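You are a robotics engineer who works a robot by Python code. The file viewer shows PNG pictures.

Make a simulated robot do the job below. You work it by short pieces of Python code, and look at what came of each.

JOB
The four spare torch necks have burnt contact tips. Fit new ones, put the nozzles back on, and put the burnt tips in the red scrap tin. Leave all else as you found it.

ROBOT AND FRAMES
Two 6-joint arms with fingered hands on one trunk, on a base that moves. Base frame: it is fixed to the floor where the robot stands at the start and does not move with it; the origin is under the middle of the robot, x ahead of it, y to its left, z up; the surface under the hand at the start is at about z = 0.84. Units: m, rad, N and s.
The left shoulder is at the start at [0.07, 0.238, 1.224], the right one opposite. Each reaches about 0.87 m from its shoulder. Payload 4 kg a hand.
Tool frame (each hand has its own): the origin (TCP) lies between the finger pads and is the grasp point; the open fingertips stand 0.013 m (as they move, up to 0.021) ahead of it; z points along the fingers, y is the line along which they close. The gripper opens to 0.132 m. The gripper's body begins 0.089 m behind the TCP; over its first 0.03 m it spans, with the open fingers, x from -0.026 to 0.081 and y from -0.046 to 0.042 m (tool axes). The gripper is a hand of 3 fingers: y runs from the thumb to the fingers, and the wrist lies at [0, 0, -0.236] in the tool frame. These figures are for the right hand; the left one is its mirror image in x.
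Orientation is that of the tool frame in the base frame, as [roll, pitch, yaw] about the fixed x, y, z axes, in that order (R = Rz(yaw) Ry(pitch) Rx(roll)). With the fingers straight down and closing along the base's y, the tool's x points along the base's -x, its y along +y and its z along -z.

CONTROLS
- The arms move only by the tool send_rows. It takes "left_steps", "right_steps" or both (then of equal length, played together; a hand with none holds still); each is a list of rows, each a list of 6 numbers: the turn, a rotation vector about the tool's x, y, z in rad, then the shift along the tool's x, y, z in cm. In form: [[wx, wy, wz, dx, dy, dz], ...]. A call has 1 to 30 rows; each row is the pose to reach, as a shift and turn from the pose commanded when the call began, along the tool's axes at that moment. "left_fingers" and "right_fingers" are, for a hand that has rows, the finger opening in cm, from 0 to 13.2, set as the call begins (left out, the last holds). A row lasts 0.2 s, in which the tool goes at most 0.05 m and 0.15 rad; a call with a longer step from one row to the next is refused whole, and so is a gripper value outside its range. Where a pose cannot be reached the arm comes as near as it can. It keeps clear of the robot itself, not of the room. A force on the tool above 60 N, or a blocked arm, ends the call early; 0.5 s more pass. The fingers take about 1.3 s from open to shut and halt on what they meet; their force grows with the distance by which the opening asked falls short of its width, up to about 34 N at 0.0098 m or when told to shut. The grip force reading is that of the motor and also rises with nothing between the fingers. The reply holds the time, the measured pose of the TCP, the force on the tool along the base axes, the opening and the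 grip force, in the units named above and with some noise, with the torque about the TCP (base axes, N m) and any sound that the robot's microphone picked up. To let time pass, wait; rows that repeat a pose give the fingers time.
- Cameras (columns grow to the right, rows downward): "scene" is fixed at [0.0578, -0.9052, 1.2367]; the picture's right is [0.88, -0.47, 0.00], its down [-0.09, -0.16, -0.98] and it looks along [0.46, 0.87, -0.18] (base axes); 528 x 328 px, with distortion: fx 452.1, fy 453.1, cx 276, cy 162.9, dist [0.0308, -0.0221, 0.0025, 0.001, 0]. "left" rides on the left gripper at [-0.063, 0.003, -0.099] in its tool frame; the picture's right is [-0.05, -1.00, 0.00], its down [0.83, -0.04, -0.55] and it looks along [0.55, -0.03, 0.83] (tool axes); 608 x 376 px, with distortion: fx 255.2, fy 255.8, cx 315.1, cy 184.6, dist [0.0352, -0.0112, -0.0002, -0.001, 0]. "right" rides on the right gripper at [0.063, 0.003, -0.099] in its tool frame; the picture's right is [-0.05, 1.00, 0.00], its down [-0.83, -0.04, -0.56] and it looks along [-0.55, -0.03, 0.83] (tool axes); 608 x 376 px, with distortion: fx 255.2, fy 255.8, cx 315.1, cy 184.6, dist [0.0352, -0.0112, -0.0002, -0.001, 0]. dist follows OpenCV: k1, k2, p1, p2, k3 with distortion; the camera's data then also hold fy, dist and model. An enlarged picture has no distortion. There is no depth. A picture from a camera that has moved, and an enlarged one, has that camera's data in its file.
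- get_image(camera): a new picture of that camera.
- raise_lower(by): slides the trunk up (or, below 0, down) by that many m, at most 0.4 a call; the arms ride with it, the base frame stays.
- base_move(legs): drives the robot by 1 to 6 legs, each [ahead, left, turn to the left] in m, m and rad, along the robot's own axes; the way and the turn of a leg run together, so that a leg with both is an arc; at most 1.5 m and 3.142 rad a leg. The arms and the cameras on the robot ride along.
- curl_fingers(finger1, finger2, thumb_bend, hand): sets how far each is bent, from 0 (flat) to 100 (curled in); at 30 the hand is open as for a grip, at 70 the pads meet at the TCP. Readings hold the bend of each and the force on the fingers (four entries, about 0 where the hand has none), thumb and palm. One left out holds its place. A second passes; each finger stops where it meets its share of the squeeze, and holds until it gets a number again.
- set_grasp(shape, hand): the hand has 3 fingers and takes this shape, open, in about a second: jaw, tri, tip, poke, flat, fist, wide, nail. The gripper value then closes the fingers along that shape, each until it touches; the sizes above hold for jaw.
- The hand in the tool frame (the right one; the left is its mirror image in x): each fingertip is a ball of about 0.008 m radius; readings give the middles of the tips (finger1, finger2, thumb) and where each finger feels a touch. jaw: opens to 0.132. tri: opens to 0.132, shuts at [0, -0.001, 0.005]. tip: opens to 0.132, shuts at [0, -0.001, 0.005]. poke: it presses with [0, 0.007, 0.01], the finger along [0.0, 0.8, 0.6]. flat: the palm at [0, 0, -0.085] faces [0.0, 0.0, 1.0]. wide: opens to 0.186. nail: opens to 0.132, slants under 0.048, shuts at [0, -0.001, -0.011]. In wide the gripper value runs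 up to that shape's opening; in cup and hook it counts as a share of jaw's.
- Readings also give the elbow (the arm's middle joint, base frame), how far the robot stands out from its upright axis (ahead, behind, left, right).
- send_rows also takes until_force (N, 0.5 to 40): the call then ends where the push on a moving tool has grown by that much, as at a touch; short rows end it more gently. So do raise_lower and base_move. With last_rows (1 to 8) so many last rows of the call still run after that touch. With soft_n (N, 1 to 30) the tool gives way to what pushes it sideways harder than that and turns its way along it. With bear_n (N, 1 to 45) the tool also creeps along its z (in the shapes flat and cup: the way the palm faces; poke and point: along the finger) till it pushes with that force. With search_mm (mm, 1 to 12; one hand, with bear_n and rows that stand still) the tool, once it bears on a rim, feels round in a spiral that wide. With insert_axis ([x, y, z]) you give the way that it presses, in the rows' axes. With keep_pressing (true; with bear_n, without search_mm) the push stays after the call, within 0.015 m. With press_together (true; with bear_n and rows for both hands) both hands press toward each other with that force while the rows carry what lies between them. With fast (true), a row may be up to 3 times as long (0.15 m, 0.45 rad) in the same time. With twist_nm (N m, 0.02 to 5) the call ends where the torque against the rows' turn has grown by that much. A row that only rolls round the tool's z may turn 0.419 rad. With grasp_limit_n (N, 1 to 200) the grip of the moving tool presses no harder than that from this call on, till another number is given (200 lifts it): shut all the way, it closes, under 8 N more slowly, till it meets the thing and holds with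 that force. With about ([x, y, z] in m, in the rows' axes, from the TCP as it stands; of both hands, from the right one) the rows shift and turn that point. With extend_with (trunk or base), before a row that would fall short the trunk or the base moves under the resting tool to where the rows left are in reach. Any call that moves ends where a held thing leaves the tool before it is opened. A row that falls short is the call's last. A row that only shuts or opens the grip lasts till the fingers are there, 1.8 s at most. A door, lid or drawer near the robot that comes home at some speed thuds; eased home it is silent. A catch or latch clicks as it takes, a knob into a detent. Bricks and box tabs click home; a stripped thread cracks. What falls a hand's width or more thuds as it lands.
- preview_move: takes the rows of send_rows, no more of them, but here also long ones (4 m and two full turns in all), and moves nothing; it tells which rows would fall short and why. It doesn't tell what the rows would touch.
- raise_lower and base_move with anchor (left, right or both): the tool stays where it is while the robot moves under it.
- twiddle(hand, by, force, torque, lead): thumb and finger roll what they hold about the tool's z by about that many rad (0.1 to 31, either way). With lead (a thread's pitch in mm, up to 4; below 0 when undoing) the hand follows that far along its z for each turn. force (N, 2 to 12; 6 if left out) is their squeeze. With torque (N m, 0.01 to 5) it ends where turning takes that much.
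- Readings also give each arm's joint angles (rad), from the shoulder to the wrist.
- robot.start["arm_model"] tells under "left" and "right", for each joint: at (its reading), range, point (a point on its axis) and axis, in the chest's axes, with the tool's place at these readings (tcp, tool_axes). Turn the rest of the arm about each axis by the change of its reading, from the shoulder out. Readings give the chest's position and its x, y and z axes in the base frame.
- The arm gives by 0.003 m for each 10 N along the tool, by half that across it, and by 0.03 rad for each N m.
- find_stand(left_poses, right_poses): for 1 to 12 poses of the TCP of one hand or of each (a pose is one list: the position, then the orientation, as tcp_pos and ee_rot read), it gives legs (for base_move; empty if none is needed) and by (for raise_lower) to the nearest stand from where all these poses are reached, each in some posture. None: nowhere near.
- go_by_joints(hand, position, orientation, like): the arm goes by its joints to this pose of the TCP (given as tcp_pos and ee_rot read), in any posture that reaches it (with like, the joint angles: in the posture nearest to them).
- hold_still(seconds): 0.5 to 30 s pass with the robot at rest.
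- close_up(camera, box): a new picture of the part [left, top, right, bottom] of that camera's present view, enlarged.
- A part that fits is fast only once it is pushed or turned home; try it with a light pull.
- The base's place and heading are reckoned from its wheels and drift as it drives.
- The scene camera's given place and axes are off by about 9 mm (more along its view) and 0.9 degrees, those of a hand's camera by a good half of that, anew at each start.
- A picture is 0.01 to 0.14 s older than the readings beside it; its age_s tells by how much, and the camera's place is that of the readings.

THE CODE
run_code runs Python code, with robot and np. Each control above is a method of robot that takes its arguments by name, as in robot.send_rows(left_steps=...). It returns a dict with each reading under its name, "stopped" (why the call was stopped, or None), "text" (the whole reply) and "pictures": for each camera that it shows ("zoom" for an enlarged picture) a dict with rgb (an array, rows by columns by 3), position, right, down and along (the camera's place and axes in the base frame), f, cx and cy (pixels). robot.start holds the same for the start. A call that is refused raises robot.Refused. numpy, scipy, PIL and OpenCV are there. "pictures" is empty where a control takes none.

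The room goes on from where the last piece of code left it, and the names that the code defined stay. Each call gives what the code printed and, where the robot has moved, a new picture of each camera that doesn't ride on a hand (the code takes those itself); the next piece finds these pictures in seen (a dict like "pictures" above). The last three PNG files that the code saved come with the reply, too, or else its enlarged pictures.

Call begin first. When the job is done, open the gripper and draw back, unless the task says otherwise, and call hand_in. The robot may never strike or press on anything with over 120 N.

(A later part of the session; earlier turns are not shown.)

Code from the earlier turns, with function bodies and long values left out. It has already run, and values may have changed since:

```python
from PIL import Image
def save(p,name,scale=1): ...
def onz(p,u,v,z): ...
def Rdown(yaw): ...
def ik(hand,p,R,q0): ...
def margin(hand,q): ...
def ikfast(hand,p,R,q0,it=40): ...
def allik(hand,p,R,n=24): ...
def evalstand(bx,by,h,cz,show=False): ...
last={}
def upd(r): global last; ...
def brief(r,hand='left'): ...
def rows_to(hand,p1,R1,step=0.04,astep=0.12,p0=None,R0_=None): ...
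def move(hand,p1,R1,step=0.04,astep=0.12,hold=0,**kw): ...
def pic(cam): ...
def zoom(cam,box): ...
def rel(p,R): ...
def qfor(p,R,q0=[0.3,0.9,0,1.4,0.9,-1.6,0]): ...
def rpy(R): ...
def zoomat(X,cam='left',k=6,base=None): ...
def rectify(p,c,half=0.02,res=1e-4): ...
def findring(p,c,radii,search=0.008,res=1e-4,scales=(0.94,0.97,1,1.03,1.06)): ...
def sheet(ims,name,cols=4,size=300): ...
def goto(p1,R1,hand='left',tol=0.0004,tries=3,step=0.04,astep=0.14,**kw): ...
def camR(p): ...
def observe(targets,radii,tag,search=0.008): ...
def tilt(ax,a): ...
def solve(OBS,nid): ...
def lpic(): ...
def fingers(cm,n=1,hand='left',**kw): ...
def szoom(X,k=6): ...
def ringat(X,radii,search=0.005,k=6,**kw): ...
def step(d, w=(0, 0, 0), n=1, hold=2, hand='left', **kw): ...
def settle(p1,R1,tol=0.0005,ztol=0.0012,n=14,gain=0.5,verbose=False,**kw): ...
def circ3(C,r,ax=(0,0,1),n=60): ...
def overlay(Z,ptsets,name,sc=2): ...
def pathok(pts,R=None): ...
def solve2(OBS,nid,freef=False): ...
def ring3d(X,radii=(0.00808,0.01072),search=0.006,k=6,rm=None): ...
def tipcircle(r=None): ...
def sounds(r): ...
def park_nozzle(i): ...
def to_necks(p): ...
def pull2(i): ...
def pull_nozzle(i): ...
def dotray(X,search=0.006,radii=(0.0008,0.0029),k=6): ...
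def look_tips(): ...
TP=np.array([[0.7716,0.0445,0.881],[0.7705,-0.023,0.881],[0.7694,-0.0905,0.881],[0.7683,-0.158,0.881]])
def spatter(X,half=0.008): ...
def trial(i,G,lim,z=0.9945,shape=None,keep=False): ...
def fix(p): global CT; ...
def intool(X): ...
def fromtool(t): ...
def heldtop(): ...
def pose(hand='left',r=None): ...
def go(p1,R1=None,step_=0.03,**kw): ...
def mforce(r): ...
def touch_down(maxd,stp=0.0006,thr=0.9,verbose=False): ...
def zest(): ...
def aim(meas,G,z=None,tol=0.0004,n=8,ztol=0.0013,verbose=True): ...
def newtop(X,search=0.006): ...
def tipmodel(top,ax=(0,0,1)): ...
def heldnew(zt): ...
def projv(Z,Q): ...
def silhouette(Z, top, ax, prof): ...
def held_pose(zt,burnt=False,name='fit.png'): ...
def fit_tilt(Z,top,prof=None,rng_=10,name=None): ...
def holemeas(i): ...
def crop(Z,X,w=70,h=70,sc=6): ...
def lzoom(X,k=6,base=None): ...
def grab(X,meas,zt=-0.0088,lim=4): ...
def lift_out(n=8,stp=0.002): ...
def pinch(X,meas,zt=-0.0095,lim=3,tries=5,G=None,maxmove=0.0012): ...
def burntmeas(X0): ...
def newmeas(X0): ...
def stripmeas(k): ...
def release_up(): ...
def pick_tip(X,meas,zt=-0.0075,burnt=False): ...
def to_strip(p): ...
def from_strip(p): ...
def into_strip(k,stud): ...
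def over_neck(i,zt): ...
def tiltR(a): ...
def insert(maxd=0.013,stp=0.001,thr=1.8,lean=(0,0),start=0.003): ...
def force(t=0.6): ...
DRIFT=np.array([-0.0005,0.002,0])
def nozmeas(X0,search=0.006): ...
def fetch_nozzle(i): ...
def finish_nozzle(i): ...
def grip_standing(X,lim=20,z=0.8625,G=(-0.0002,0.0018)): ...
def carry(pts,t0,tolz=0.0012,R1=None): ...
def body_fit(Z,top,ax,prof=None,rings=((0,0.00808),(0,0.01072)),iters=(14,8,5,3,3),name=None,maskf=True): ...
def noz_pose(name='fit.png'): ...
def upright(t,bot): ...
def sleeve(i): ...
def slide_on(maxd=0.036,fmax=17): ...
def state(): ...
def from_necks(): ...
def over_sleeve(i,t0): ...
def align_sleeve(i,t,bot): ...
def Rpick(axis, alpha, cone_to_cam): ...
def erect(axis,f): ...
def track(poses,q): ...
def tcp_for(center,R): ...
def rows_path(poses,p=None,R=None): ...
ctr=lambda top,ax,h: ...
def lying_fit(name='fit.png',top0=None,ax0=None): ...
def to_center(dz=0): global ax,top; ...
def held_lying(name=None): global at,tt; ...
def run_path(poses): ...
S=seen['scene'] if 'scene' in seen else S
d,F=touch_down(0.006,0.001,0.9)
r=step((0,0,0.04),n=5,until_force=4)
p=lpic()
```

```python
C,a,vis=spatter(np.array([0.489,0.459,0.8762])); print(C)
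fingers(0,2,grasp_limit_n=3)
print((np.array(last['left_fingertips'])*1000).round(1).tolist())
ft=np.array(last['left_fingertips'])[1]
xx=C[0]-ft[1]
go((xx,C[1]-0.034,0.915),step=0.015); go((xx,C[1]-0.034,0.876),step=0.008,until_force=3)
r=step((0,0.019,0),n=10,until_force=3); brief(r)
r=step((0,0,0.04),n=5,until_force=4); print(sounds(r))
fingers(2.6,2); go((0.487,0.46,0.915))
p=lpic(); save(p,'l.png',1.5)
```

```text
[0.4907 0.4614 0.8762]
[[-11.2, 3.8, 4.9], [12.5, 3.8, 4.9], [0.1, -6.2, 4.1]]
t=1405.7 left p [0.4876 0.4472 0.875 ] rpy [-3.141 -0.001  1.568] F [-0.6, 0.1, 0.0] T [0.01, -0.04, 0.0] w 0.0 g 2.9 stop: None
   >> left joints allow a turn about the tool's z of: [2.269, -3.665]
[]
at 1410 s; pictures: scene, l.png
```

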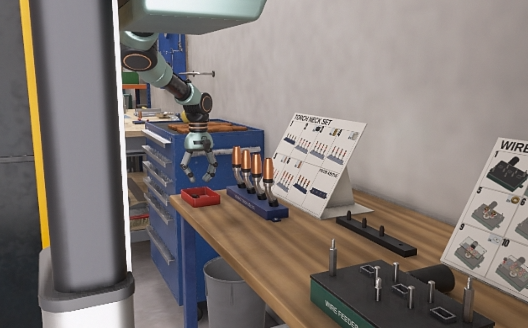

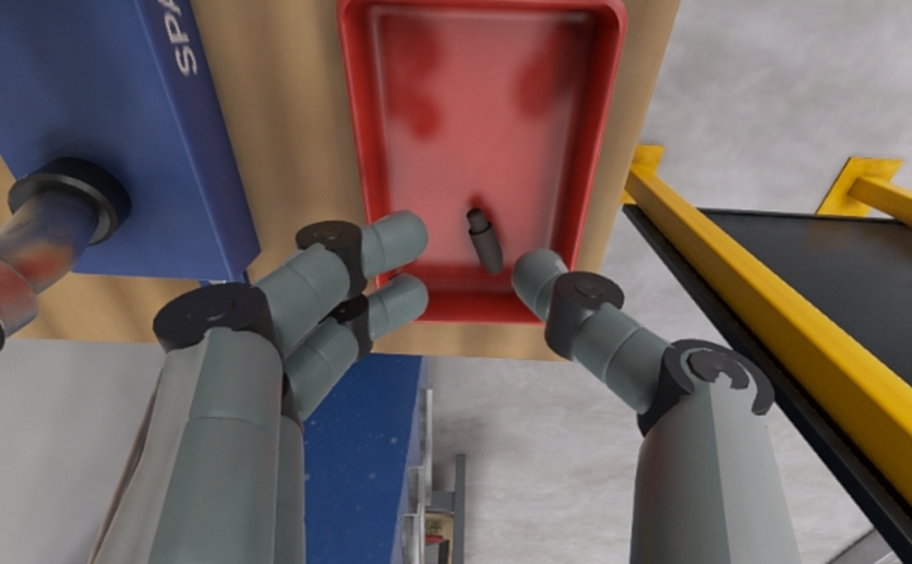

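```python
def back_to(X):
    go((0.487,0.33,0.915)); go((0.50,0.22,0.915)); go((0.53,0.08,0.915)); go((0.66,0.0,0.93)); go((X[0]-0.005,max(X[1],-0.09),0.93))
X=TP[0]+DRIFT
back_to(X)
meas=burntmeas(X+[0,0,0.0004])
zt=pick_tip(X,meas,zt=-0.008); print(zt,heldtop(),last['left_finger forces'])
p=lpic(); save(p,'l.png',1.5)
```

```text
pinch 0 from [ 0.7  5.6 -7.8] moved [ 0.1 -1.8  0. ] F [0.31 0.09 0.32] [[-11.3, 4.6, 4.5], [11.6, 9.5, 5.8], [0.3, -8.9, 3.8]] [1.3, 2.7, 0.0, 0.1, 2.8, 0.1]
pinch 1 from [-0.   4.4 -7.9] moved [-1.2  0.9  0. ] F [-0.12  0.08  0.  ] [[-12.5, 9.9, 5.2], [12.5, 5.1, 4.4], [0.3, -7.7, 3.9]] [3.2, 2.3, 0.0, 0.0, 3.2, 0.0]
pinch 2 from [ 0.5  5.2 -8.5] moved [-0.1  1.  -0. ] F [-0.06  0.2  -0.05] [[-12.1, 5.8, 5.1], [12.1, 11.7, 5.3], [-0.8, -8.1, 3.8]] [1.3, 2.9, 0.0, 0.1, 3.1, 0.0]
[ 0.1  0.1 -0.4] [ 0.2  0.1 -0.3] [ 0.1  0.2 -0.2] [ 0.   0.7 -0. ] [-0.1  0.3 -0.4] [ 0.4  0.1 -0.1] [ 0.6  0.3 -0.4]
-0.008423806504040732 [-1.   7.6 -8.5] [4.7, 4.9, 0.1, 0.1, 2.3, 0.1]
at 1448 s; pictures: scene, l.png
```

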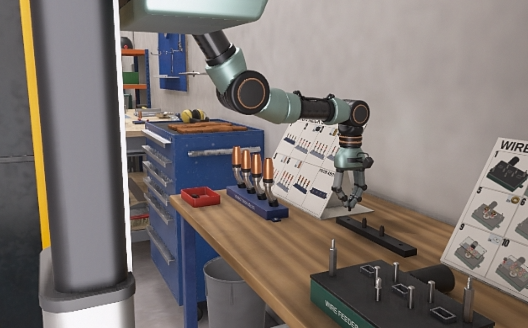

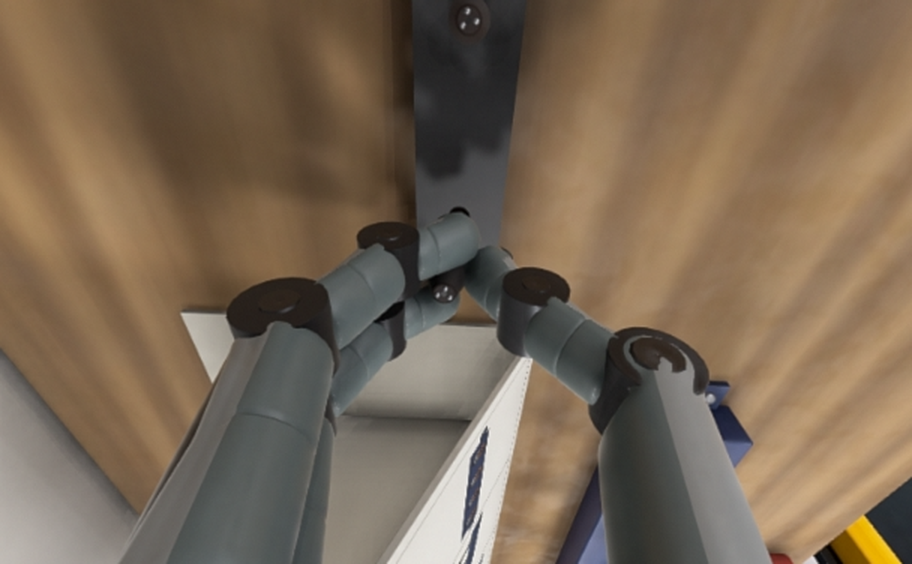

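```python
def to_tin(x,y):
    q=pose()[0]
    for w in [(0.72,q[1],q[2]),(0.68,max(min(q[1],0.03),-0.06),0.887),(0.53,0.08,0.887),(0.495,0.22,0.887),(0.487,0.33,0.887),(0.487,0.335,0.905),(x,y,0.905)]:
        go(w,step=0.018); h=heldtop(); print(np.round(w,3),h,last['left_finger forces'],sounds(last))
        assert max(last['left_finger forces'])>1.0
def set_in(x,y):
    r=go((x,y,0.873),step=0.006,until_force=3)
    d,F=touch_down(0.008,0.001,0.9); print(d,F,pose()[0],heldtop())
    r=fingers(1.0,1); r=fingers(2.2,2); print(sounds(r), force(0.8)[0])
    r=step((0,0,0.042),n=5,until_force=4); print(r['stopped'],sounds(r))
to_tin(0.490,0.44)
p=lpic(); save(p,'l0.png',1.2)
```

```text
[0.72  0.045 0.907] [-1.   7.6 -8.5] [4.7, 4.9, 0.0, 0.1, 2.2, 0.0] []
[0.68  0.03  0.887] [-1.   7.6 -8.5] [4.7, 4.9, 0.1, 0.1, 2.3, 0.1] []
[0.53  0.08  0.887] [-1.1  7.6 -8.5] [4.6, 4.7, 0.0, 0.0, 2.2, 0.1] []
[0.495 0.22  0.887] [-1.   7.6 -8.5] [4.4, 4.6, 0.0, 0.0, 2.3, 0.0] []
[0.487 0.33  0.887] [-1.   7.6 -8.5] [4.4, 4.6, 0.1, 0.0, 2.3, 0.0] []
[0.487 0.335 0.905] [-1.   7.6 -8.5] [4.4, 4.5, 0.0, 0.0, 2.2, 0.1] []
[0.49  0.44  0.905] [-0.9  7.7 -8.5] [4.3, 4.5, 0.0, 0.0, 2.4, 0.0] []
at 1459 s; pictures: scene, l0.png
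```

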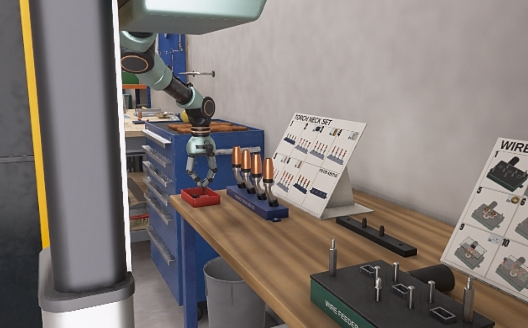

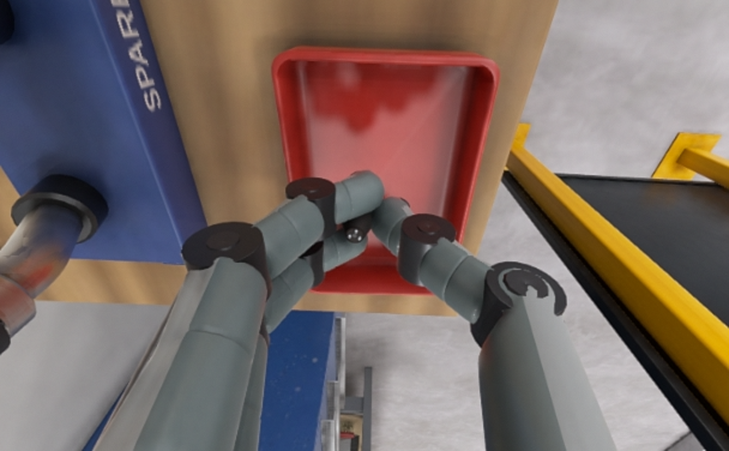

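```python
set_in(0.492,0.445)
p=lpic(); save(p,'l.png',1.5)
```

```text
0.003 [0.27 0.31 1.1 ] [0.4926 0.4441 0.871 ] [-0.8  7.6 -8.5]
[] [0.   0.25 0.9 ]
None []
at 1472 s; pictures: scene, l.png
```

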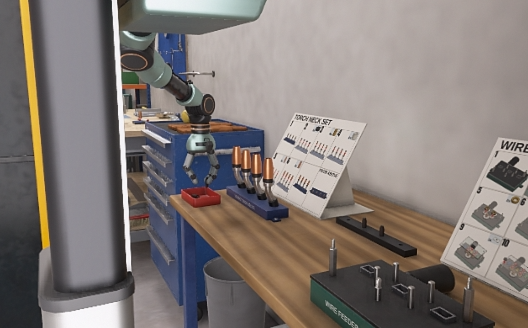

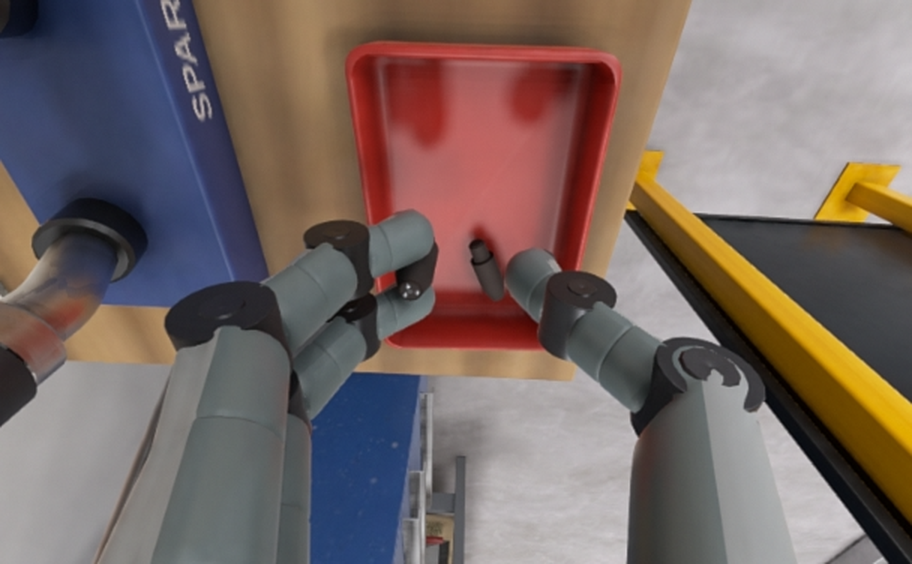

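```python
print(last['text'])
r=go((0.482,0.44,0.905),step=0.008); r=go((0.482,0.44,0.874),step=0.006,until_force=3)
print(last['left_finger forces'],(np.array(last['left_fingertips'])*1000).round(1).tolist())
p=lpic(); save(p,'l.png',1.5)
```

```text
time: 1471.6
left_tcp_pos: [0.4905, 0.4453, 0.9111]
left_ee_rot: [-3.141, -0.001, 1.568]
left_ft_force: [-0.2, 0.4, 0.0]
left_mean force: [0.04, -0.04, 0.06]
left_ft_torque: [0.0, 0.01, -0.01]
left_gripper_width: 0.0222
left_grip_force: 0.1
left_shape: tip
left_bend: [63.0, 63.0, 63.0]
left_finger forces: [4.0, 3.9, 0.0, 0.0, 0.0, 0.1]
left_fingertips: [[-0.0124, 0.0188, 0.0061], [0.0115, 0.0189, 0.0049], [0.0003, -0.0197, 0.0041]]
left_touch: [[-0.0051, 0.0181, 0.0053], [0.0065, 0.0172, 0.005], -]
left_joint angles: [-0.23, 1.03, 0.0, 0.983, 1.236, -1.082, -0.562]
left_elbow: [0.2724, 0.2784, 1.3086]
right_tcp_pos: [0.5623, -0.6394, 1.41]
right_ee_rot: [3.14, -0.003, 3.134]
right_ft_force: [-0.2, 0.3, -0.2]
right_mean force: [-0.52, -0.06, -0.5]
right_ft_torque: [0.02, 0.0, 0.0]
right_gripper_width: 0.1318
right_grip_force: 0.0
right_shape: jaw
right_bend: [30.0, 30.0, 30.0]
right_finger forces: [0.0, 0.0, 0.1, 0.1, 0.1, 0.0]
right_fingertips: [[0.0124, 0.0745, 0.0042], [-0.0119, 0.074, 0.0047], [0.0001, -0.075, 0.0033]]
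right_joint angles: [0.225, 2.143, 0.0, 2.073, 2.18, -1.511, -1.155]
right_elbow: [0.2612, -0.7434, 1.6479]
left joints allow a turn about the tool's z of: [2.443, -3.491]
trunk travel left (down, up): [-0.918, 0.022]
robot x, y, heading: [0.2059, -0.2369, -0.009]
stands out: [0.41, 0.241, 0.736, 0.585]
chest position: [0.2092, -0.235, 1.4729]
chest axes: [[1.0, -0.0086, -0.0012], [0.0086, 1.0, -0.0005], [0.0012, 0.0005, 1.0]]
[3.5, 3.3, 0.0, 0.2, 0.1, 0.0] [[-11.3, 19.2, 6.4], [11.5, 18.9, 4.9], [0.3, -19.7, 4.1]]
at 1475 s; pictures: scene, l.png
```

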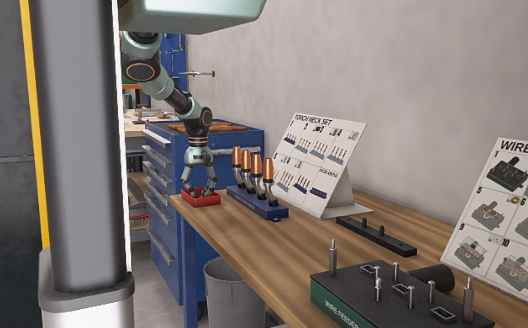

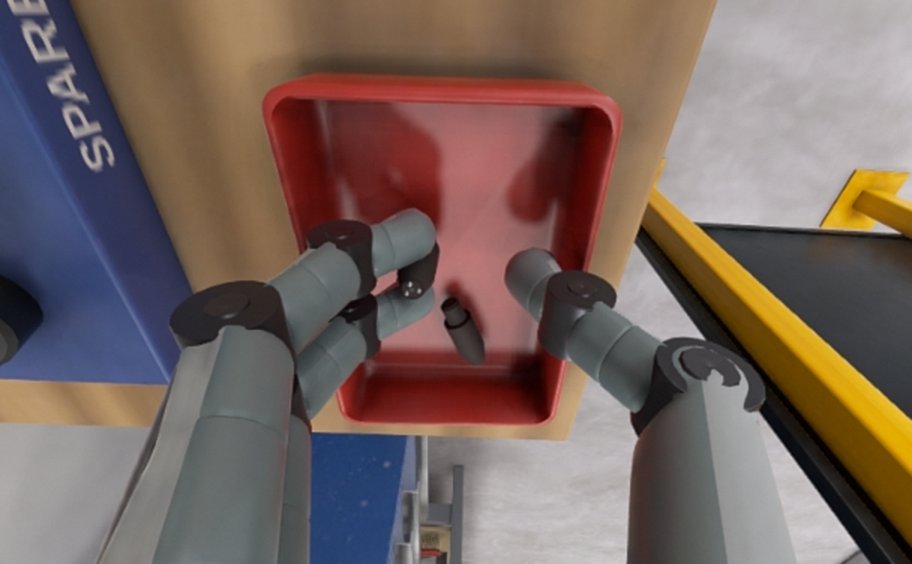

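```python
r=upd(robot.curl_fingers(finger1=68,finger2=59,hand='left')); brief(r)
print(last['left_bend'],last['left_finger forces'],(np.array(last['left_fingertips'])*1000).round(1).tolist())
p=lpic(); save(p,'l.png',1.5)
```

```text
t=1475.7 left p [0.4794 0.4392 0.8739] rpy [-3.141 -0.001  1.568] F [-0.2, -0.1, 0.7] T [0.03, -0.01, -0.02] w 0.0256 g 3.6 stop: None
[63.0, 63.0, 63.0] [3.2, 3.1, 0.0, 0.0, 0.0, 0.0] [[-11.3, 19.2, 6.4], [11.0, 19.9, 5.0], [0.3, -19.7, 4.1]]
at 1476 s; pictures: scene, l.png
```

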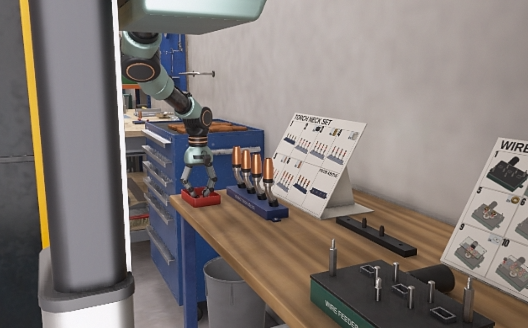

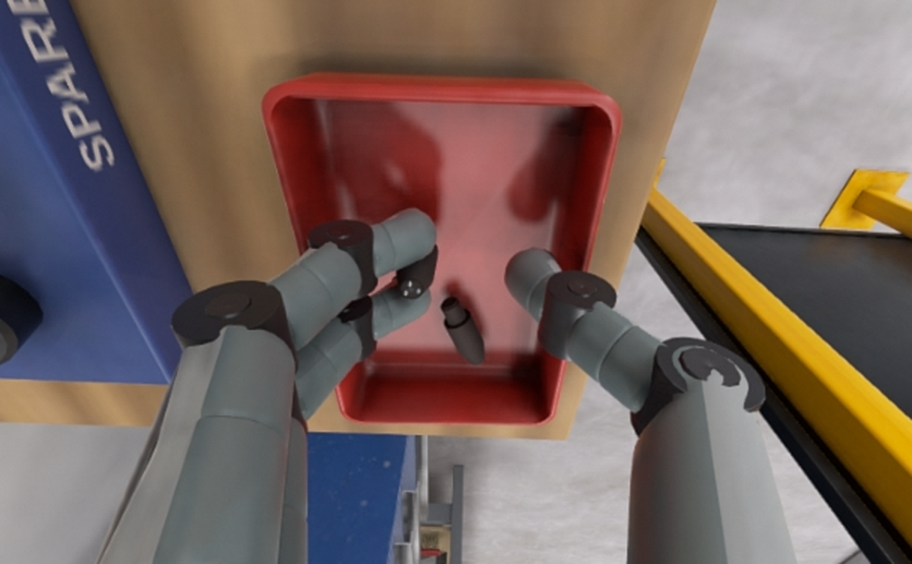

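```python
upd(robot.send_rows(left_steps=[[0]*6],grasp_limit_n=25))
r=upd(robot.curl_fingers(finger1=69,finger2=59,hand='left')); brief(r)
print(last['left_bend'],last['left_finger forces'],(np.array(last['left_fingertips'])*1000).round(1).tolist())
force(1.0)
print(last['left_bend'],last['left_finger forces'],(np.array(last['left_fingertips'])*1000).round(1).tolist())
p=lpic(); save(p,'l.png',1.5)
```

```text
t=1477.7 left p [0.4795 0.439  0.8738] rpy [-3.141 -0.001  1.568] F [0.0, 0.0, -0.1] T [0.01, 0.03, -0.01] w 0.017 g 0.0 stop: None
[69.0, 59.0, 63.0] [0.0, 0.0, 0.1, 0.0, 0.0, 0.0] [[-11.4, 10.2, 4.6], [11.6, 26.2, 5.9], [0.3, -19.7, 4.1]]
[69.0, 59.0, 63.0] [0.1, 0.0, 0.0, 0.1, 0.0, 0.0] [[-11.4, 10.2, 4.6], [11.6, 26.2, 5.9], [0.3, -19.7, 4.1]]
at 1479 s; pictures: scene, l.png
```

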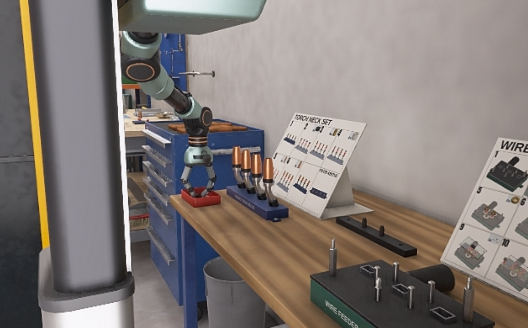

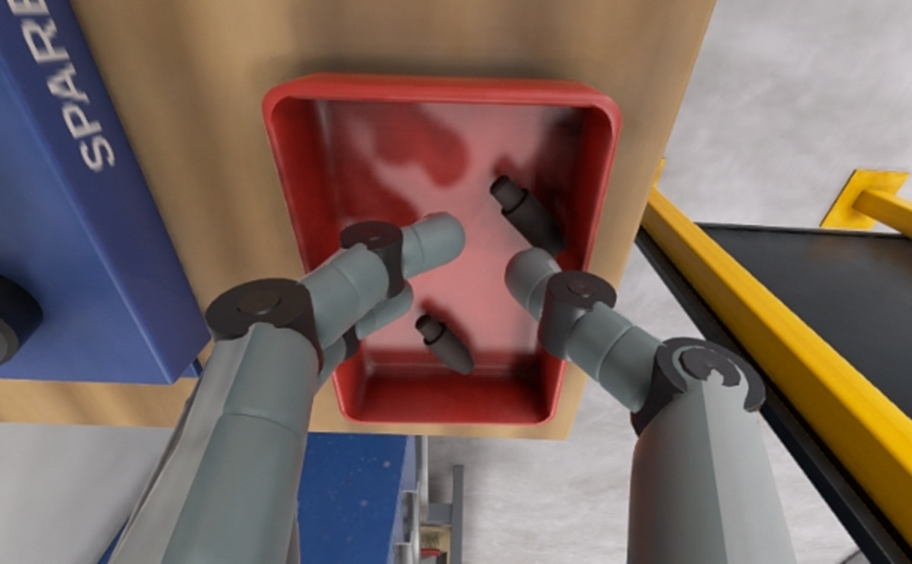

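```python
r=step((0,0,0.042),n=5,until_force=4); print(r['stopped'])
fingers(2.6,2,grasp_limit_n=3); print(last['left_shape'],last['left_bend'],(np.array(last['left_fingertips'])*1000).round(1).tolist())
X=TP[1]+DRIFT
back_to(X)
meas=burntmeas(X+[0,0,0.0004])
zt=pick_tip(X,meas,zt=-0.008); print(zt,heldtop(),last['left_finger forces'])
p=lpic(); save(p,'l.png',1.5)
```

```text
None
tip [62.0, 62.0, 62.0] [[-11.9, 21.6, 4.7], [11.8, 21.1, 4.7], [0.3, -22.2, 3.4]]
pinch 0 from [ 0.6  4.8 -7.7] moved [-2.5 -2.  -0. ] F [-0.14  0.26 -0.04] [[-12.6, 9.0, 5.9], [11.9, 6.5, 5.1], [0.1, -10.3, 4.4]] [1.9, 1.8, 0.1, 0.0, 2.7, 0.0]
pinch 1 from [ 2.1  4.4 -7.3] moved [-1. -1. -0.] F [ 0.21  0.39 -0.03] [[-12.4, 8.8, 5.3], [12.6, 9.9, 5.8], [-0.2, -9.7, 3.8]] [0.6, 2.6, 0.0, 0.1, 2.2, 0.1]
[0.  0.2 0.1] [ 1.   0.  -0.4] [ 0.1  0.2 -0.3] [-0.2 -0.1 -0.2] [ 0.2 -0.  -0.3] [ 0.4  0.1 -0.3] [ 0.   0.2 -0. ]
-0.007313821417196387 [ 0.6  3.3 -8.5] [0.7, 2.6, 0.0, 0.0, 2.6, 0.1]
at 1517 s; pictures: scene, l.png
```

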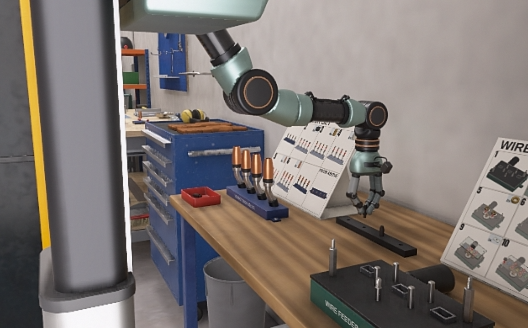

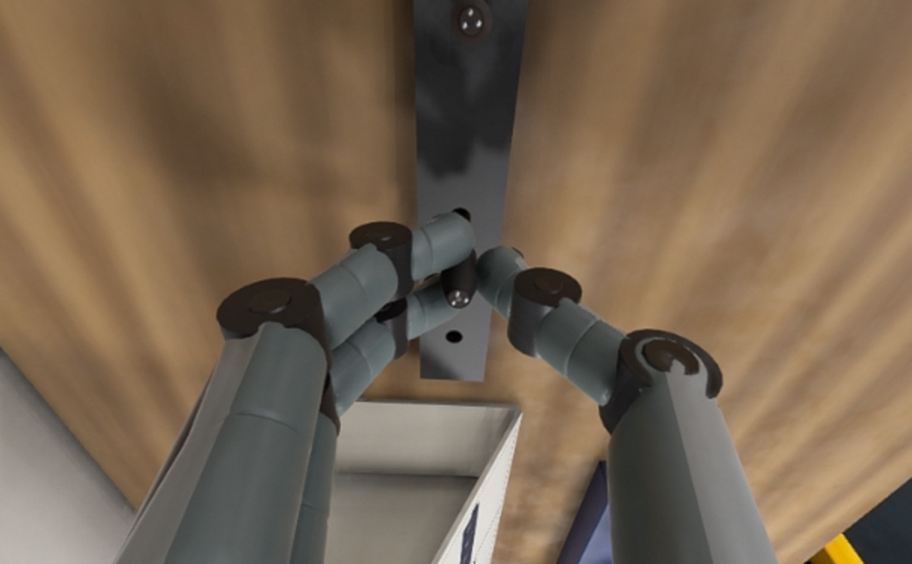

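```python
to_tin(0.490,0.44)
p=lpic(); save(p,'l.png',1.5)
```

```text
[ 0.72  -0.024  0.907] [ 0.6  3.3 -8.5] [0.7, 2.6, 0.1, 0.1, 2.5, 0.0] []
[ 0.68  -0.024  0.887] [ 0.5  3.3 -8.5] [0.7, 2.7, 0.1, 0.0, 2.6, 0.1] []
[0.53  0.08  0.887] [ 0.5  3.5 -8.5] [0.7, 2.6, 0.0, 0.1, 2.5, 0.2] []
[0.495 0.22  0.887] [ 0.5  3.5 -8.5] [0.8, 2.5, 0.0, 0.0, 2.4, 0.0] []
[0.487 0.33  0.887] [ 0.4  3.6 -8.5] [0.8, 2.6, 0.1, 0.0, 2.4, 0.0] []
[0.487 0.335 0.905] [ 0.4  3.6 -8.5] [0.7, 2.7, 0.0, 0.1, 2.4, 0.0] []
[0.49  0.44  0.905] [ 0.4  3.6 -8.5] [0.8, 2.6, 0.1, 0.1, 2.5, 0.0] []
at 1529 s; pictures: scene, l.png
```

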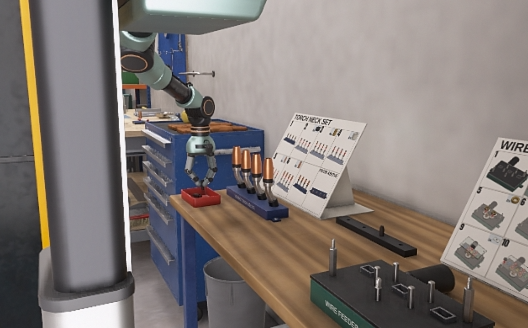

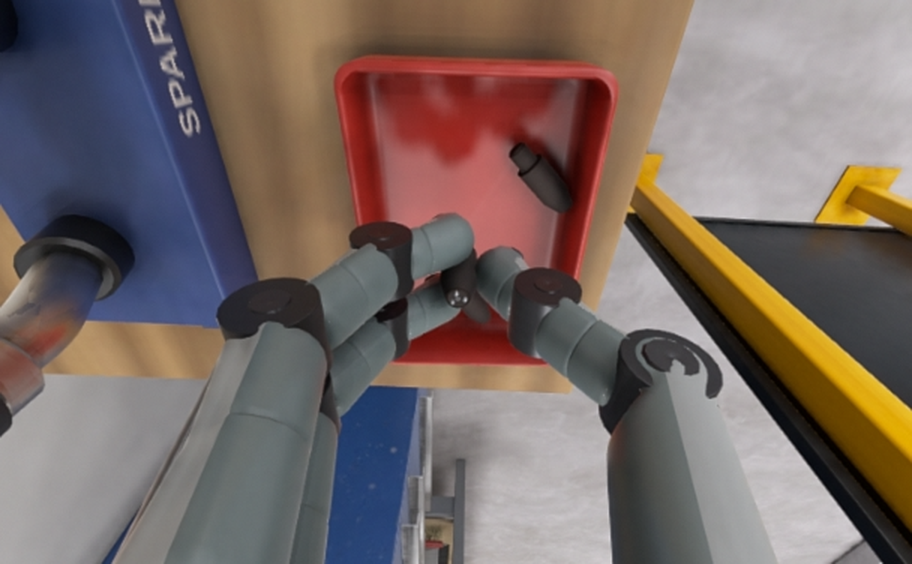

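```python
def set_in(x,y):
    r=go((x,y,0.873),step=0.006,until_force=3)
    d,F=touch_down(0.008,0.001,0.9); print(d,F,pose()[0],heldtop())
    r=fingers(1.0,1); r=fingers(2.2,2); print(sounds(r), force(0.8)[0], last['left_finger forces'])
    if max(last['left_finger forces'])>0.8: print('still stuck'); return
    r=step((0,0,0.042),n=5,until_force=4); print(r['stopped'],sounds(r))
set_in(0.493,0.44)
p=lpic(); save(p,'l.png',1.5)
```

```text
0.004 [-0.13 -0.02  1.1 ] [0.4947 0.4406 0.8692] [ 0.7  3.5 -8.5]
[] [-1.22  0.17  0.71] [0.0, 1.5, 0.0, 0.1, 0.0, 0.0]
still stuck
at 1541 s; pictures: scene, l.png
```

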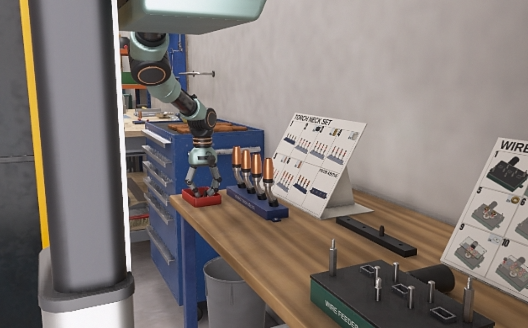

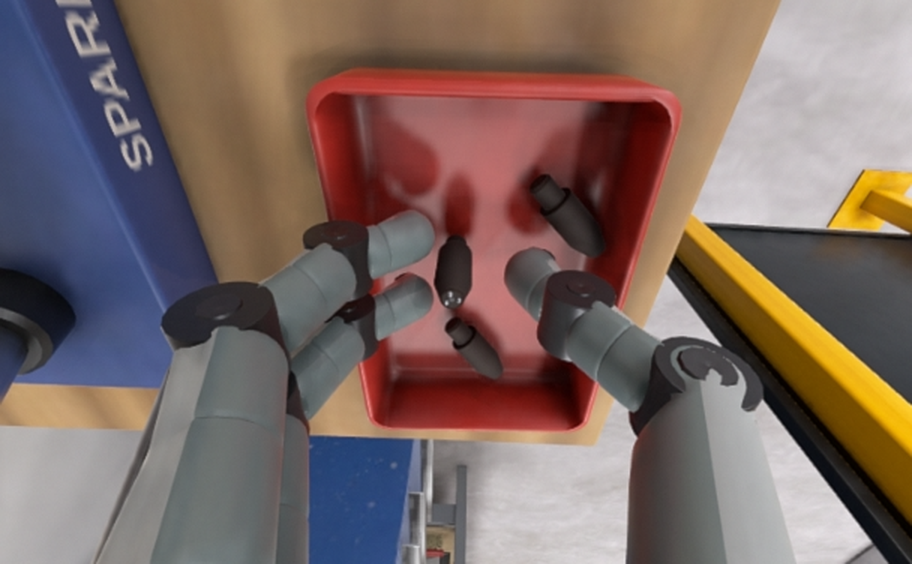

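```python
print(last['left_touch'])
r=step((-0.002,0,0.004),n=2); print(last['left_finger forces'],mforce(r))
r=step((0,0,0.038),n=5,until_force=4); print(r['stopped'],sounds(r))
go((0.487,0.45,0.915))
p=lpic(); save(p,'l.png',1.5)
C,a,vis=spatter(np.array([0.499,0.442,0.8762])); print(C)
```

```text
[None, [0.0122, 0.0368, -0.0015], None]
[0.0, 0.0, 0.1, 0.0, 0.0, 0.1] [-0.43 -0.07  0.45]
None []
[0.5006 0.4414 0.8762]
at 1545 s; pictures: scene, l.png
```

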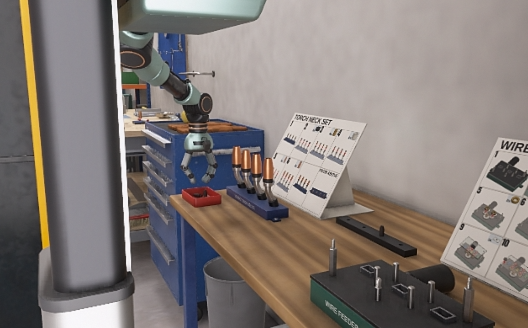

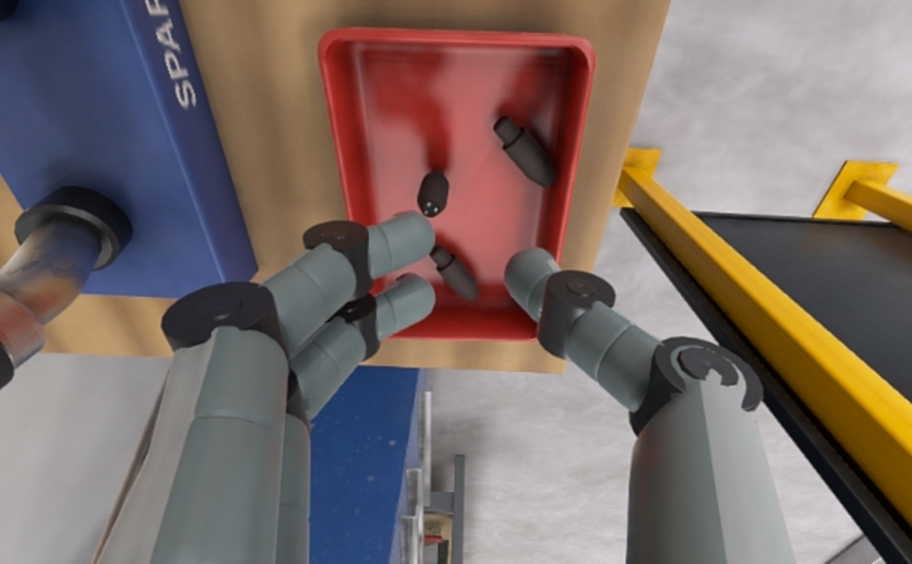

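```python
fingers(0,2,grasp_limit_n=3)
xx=C[0]-0.0038
go((xx,C[1]+0.034,0.915),step=0.015); go((xx,C[1]+0.034,0.878),step=0.008,until_force=3)
r=step((0,-0.021,0),n=10,until_force=3); brief(r)
r=step((0,0,0.038),n=5,until_force=4); print(sounds(r))
fingers(2.6,2); go((0.487,0.46,0.915))
p=lpic(); save(p,'l0.png',1.5)
for u,v in []: pass
X=TP[2]+DRIFT
back_to(X)
meas=burntmeas(X+[0,0,0.0004])
zt=pick_tip(X,meas,zt=-0.008); print(zt,heldtop(),last['left_finger forces'])
p=lpic(); save(p,'l.png',1.5)
```

```text
t=1553.5 left p [0.4957 0.4548 0.8772] rpy [-3.141 -0.001  1.566] F [0.0, 0.2, 0.2] T [0.02, 0.01, -0.02] w 0.0 g 3.0 stop: None
   >> left joints allow a turn about the tool's z of: [2.269, -3.665]
[]
pinch 0 from [ 0.5  5.4 -7.6] moved [-1.9 -0.4 -0. ] F [0.28 0.43 0.12] [[-12.1, 9.9, 6.1], [12.6, 8.2, 6.2], [0.5, -8.6, 3.9]] [2.1, 2.8, 0.1, 0.0, 3.5, 0.0]
pinch 1 from [-0.   5.1 -8.4] moved [-0.9 -3.   0. ] F [0.68 0.3  0.01] [[-12.4, 7.6, 5.9], [12.4, 7.9, 6.3], [0.7, -10.6, 3.5]] [2.5, 2.6, 0.0, 0.0, 2.9, 0.1]
pinch 2 from [ 0.1  4.4 -8.2] moved [-0.8 -2.2  0. ] F [0.65 0.06 0.19] [[-11.9, 7.0, 5.2], [11.8, 6.9, 5.9], [0.1, -11.1, 3.8]] [2.1, 2.5, 0.1, 0.0, 3.0, 0.0]
pinch 3 from [-0.2  4.4 -8.3] moved [-0.4 -0.5  0. ] F [-0.21  0.24  0.02] [[-11.9, 8.2, 4.6], [11.2, 9.3, 6.4], [-0.1, -9.9, 3.8]] [1.5, 2.1, 0.0, 0.0, 2.7, 0.0]
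[0.2 0.5 0.3] [ 0.1  0.5 -0.1] [ 0.5 -0.2 -0.2] [-0.1 -0.2 -0.2] [-0.1  0.  -0.1] [ 0.2  0.1 -0.4] [-0.2  0.3  0.2]
-0.008454467616940686 [-0.5  3.9 -8.5] [1.7, 2.1, 0.1, 0.1, 2.6, 0.0]
at 1602 s; pictures: scene, l0.png, l.png
```

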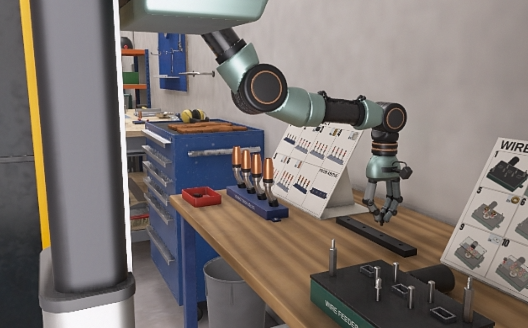

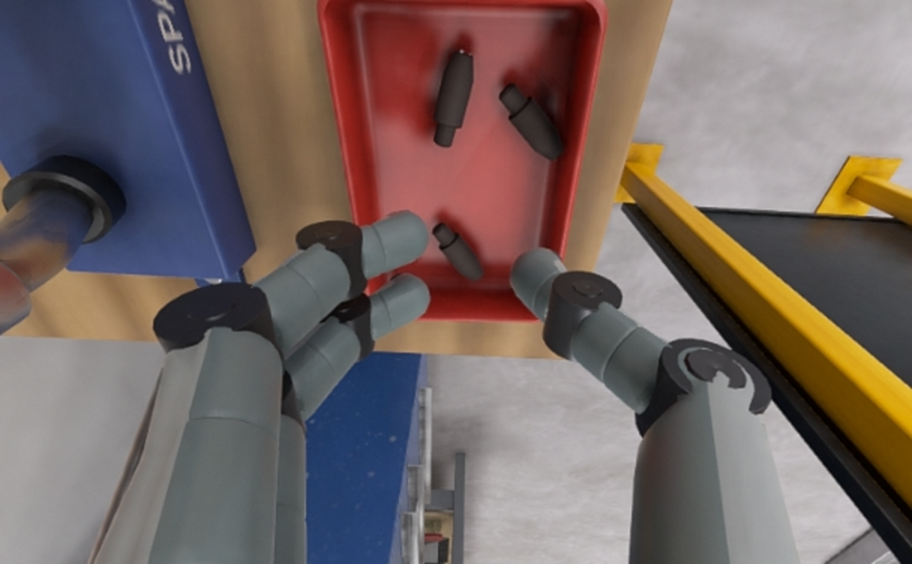

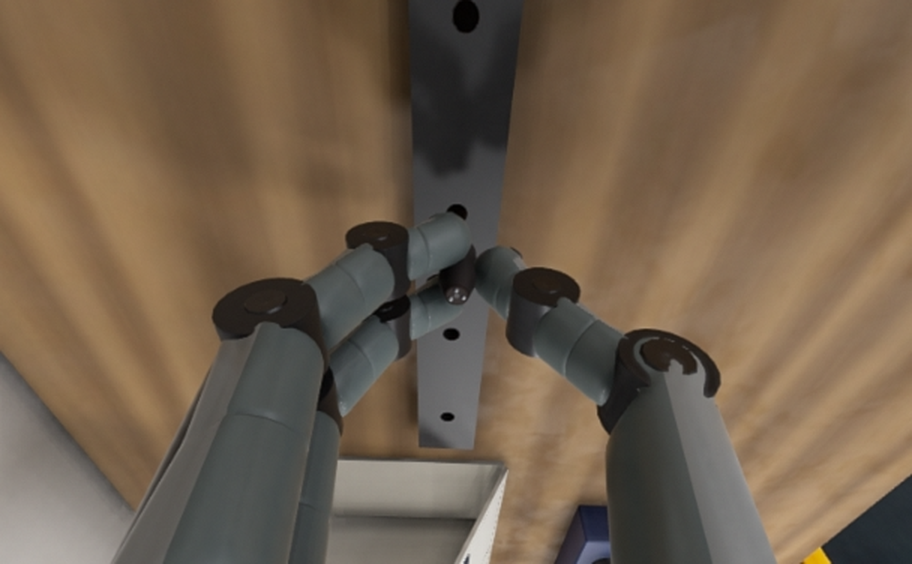

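```python
to_tin(0.486,0.452)
set_in(0.486,0.452)
p=lpic(); save(p,'l.png',1.5)
```

```text
t=1603.1 left p [ 0.731  -0.0897  0.9069] rpy [-3.14  -0.001  1.564] F [0.9, -0.5, 0.1] T [0.03, -0.02, 0.0] w 0.0008 g 3.1 stop: None
   >> left hand out of reach, approached as far as the arm can: row 3 (row 3: the arm would meet the robot's body; short by 0.01 m and 0.0 rad) | left joints allow a turn about the tool's z of: [2.967, -2.793]
Traceback (most recent call last):
  File "code129", line 2, in <module>
    to_tin(0.486,0.452)
    ~~~~~~^^^^^^^^^^^^^
  File "code119", line 5, in to_tin
    go(w,step=0.018); h=heldtop(); print(np.round(w,3),h,last['left_finger forces'],sounds(last))
    ~~^^^^^^^^^^^^^^
  File "code52", line 12, in go
    if e>0.008: brief(r); raise RuntimeError('fell short %.4f'%e)
                          ^^^^^^^^^^^^^^^^^^^^^^^^^^^^^^^^^^^^^^^
RuntimeError: fell short 0.0111
at 1603 s; pictures: scene
```

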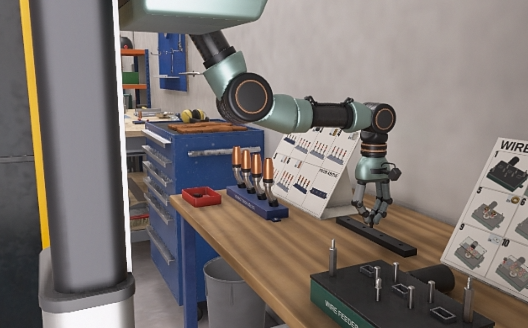

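```python
print(heldtop(),last['left_finger forces'])
go((0.728,-0.03,0.907),step=0.015)
to_tin(0.486,0.452)
set_in(0.486,0.452)
p=lpic(); save(p,'l.png',1.5)
```

```text
[-0.5  3.9 -8.5] [1.7, 2.2, 0.0, 0.1, 2.5, 0.1]
[ 0.72  -0.03   0.906] [-0.6  4.  -8.5] [1.7, 2.2, 0.0, 0.1, 2.6, 0.1] []
[ 0.68  -0.03   0.887] [-0.6  4.  -8.5] [1.8, 2.2, 0.0, 0.0, 2.6, 0.0] []
[0.53  0.08  0.887] [-0.5  4.1 -8.5] [1.8, 2.3, 0.0, 0.1, 2.5, 0.1] []
[0.495 0.22  0.887] [-0.6  4.2 -8.5] [1.9, 2.2, 0.1, 0.0, 2.5, 0.0] []
[0.487 0.33  0.887] [-0.7  4.3 -8.5] [1.9, 2.3, 0.0, 0.1, 2.4, 0.1] []
[0.487 0.335 0.905] [-0.7  4.3 -8.5] [1.9, 2.4, 0.1, 0.1, 2.4, 0.1] []
[0.486 0.452 0.905] [-0.6  4.4 -8.5] [2.0, 2.4, 0.1, 0.0, 2.4, 0.0] []
0.004 [-0.56 -0.09  1.49] [0.4837 0.4523 0.8698] [-0.3  4.2 -8.5]
[] [ 0.06 -0.51 -0.07] [0.0, 0.0, 0.1, 0.0, 0.0, 0.1]
None []
at 1631 s; pictures: scene, l.png
```

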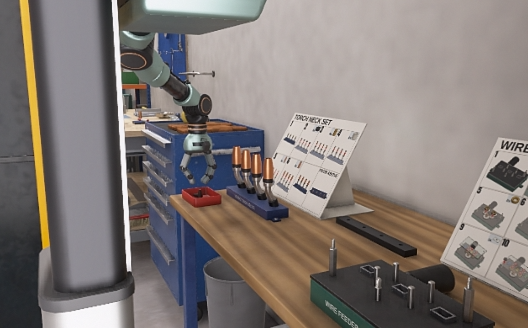

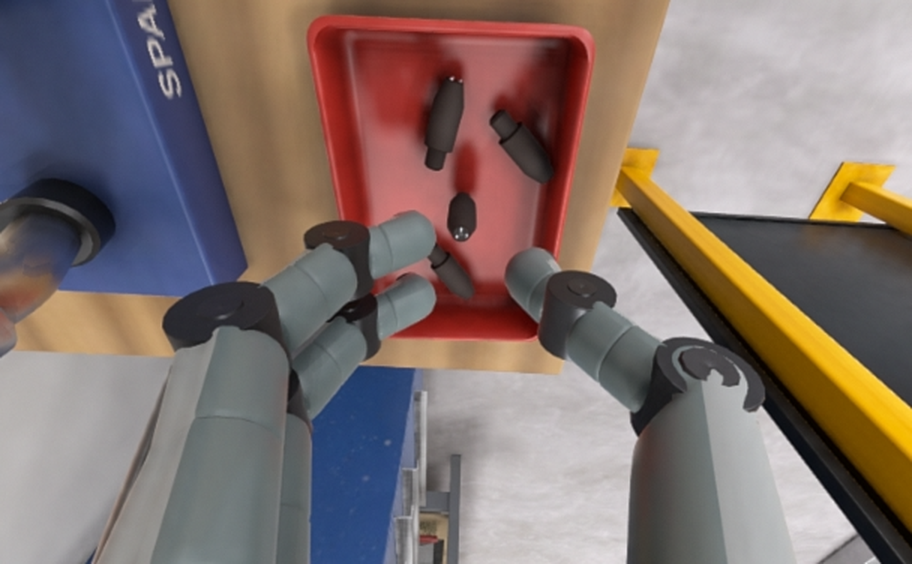

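```python
C,a,vis=spatter(np.array([0.489,0.453,0.8762])); print(C)
fingers(0,2,grasp_limit_n=3)
d=np.array([-0.6,0.8,0]); pe=np.array([0.8,0.6,0])
s=C-0.032*d-0.005*pe
go((s[0],s[1],0.915),step=0.015); go((s[0],s[1],0.879),step=0.008,until_force=3)
r=step(0.023*d,n=11,until_force=3); brief(r)
r=step((0,0,0.038),n=5,until_force=4); print(sounds(r))
fingers(6,2); go((0.487,0.46,0.93)); force(3)
p=lpic(); save(p,'l.png',1.5)
```

```text
[0.4873 0.454  0.8762]
t=1638.5 left p [0.4892 0.4429 0.8807] rpy [-3.141  0.     1.574] F [-1.2, -0.6, 0.0] T [0.0, 0.0, 0.0] w 0.0 g 2.8 stop: None
   >> left joints allow a turn about the tool's z of: [2.269, -3.665]
[]
at 1646 s; pictures: scene, l.png
```

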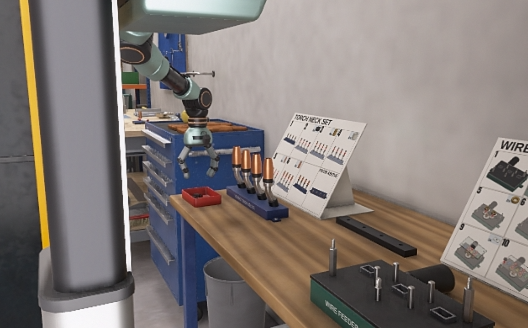

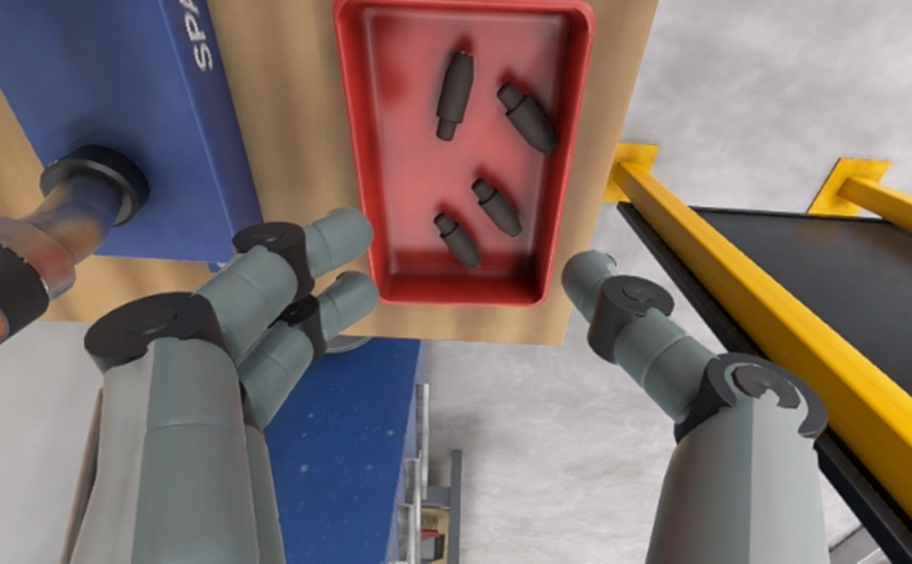

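```python
fingers(4,2)
go((0.487,0.33,0.925)); go((0.50,0.22,0.915)); go((0.53,0.08,0.915)); go((0.615,0.07,0.95)); go((0.615,0.11,0.98)); go((0.614,0.13,1.03)); go((0.616,0.16,1.06))
ims=[]
for y in [0.219,0.299,0.379,0.459]:
    go((0.622,y+0.035 if y<0.45 else y+0.02,1.06))
    z=lzoom(np.array([0.615,y,1.008]),5); ims.append(np.asarray(z['rgb']).astype('uint8'))
im=np.vstack([np.hstack(ims[:2]),np.hstack(ims[2:])]); Image.fromarray(im).save('noz.png')
print(pathok([(0.65,0.35,1.08),(0.68,0.3,1.2)]))
```

```text
(np.float64(0.014439601966133475), None)
at 1662 s; pictures: scene, noz.png
```

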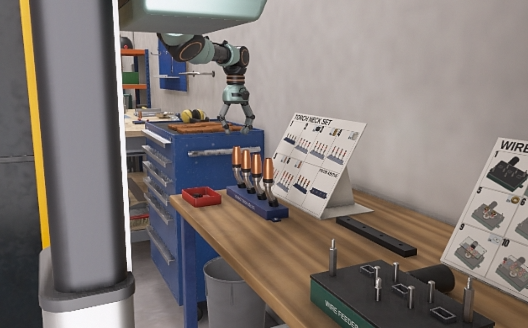

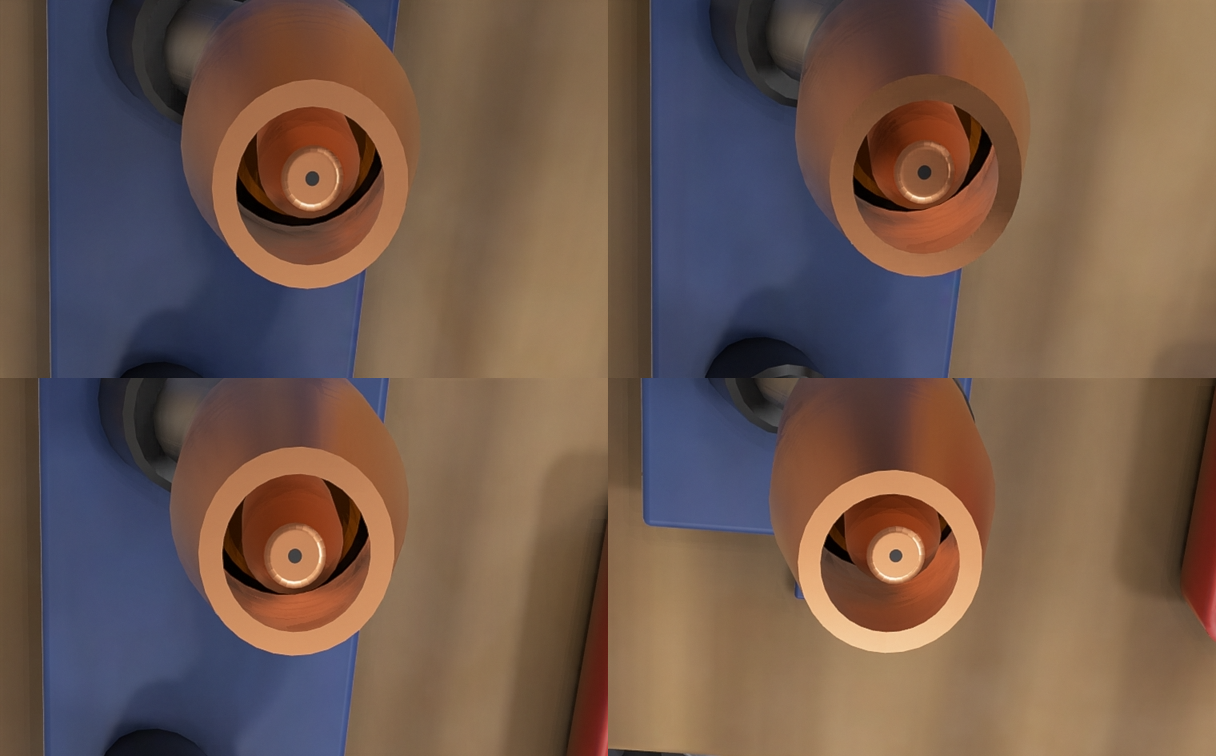

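```python
for t in [(0.64,0.47,1.15),(0.64,0.47,1.2),(0.66,0.47,1.2),(0.62,0.5,1.18)]:
    print(t,pathok([t]))
t=(0.65,0.47,1.18)
m,_=pathok([t]); print(m)
if m>0.03: go(t)
upd(robot.set_grasp(shape='jaw',hand='left')); fingers(13.2,3); brief(last)
p=lpic(); save(p,'l.png',1.5)
z=robot.close_up(camera='scene',box=[165,120,345,232])['pictures']['zoom']; save(z,'z.png',1.5)
a=np.asarray(robot.start['pictures']['scene']['rgb']).astype('uint8'); b=np.asarray(robot.get_image(camera='scene')['pictures']['scene']['rgb']).astype('uint8')
Image.fromarray(np.vstack([a[90:,150:],b[90:,150:]])).resize((378*2,476*2),Image.LANCZOS).save('cmp.png')
```

```text
(0.64, 0.47, 1.15) (np.float64(0.2804361808887941), None)
(0.64, 0.47, 1.2) (np.float64(0.17290090016284299), None)
(0.66, 0.47, 1.2) (np.float64(0.16862684594710053), None)
(0.62, 0.5, 1.18) (np.float64(0.24970222509465478), None)
0.21037322401876368
t=1666.0 left p [0.65   0.4703 1.18  ] rpy [-3.141  0.     1.574] F [0.7, 0.8, 0.4] T [0.01, 0.03, -0.02] w 0.1316 g 0.1 stop: None
   >> left joints allow a turn about the tool's z of: [2.443, -3.491]
at 1666 s; pictures: scene, l.png, z.png, cmp.png
```

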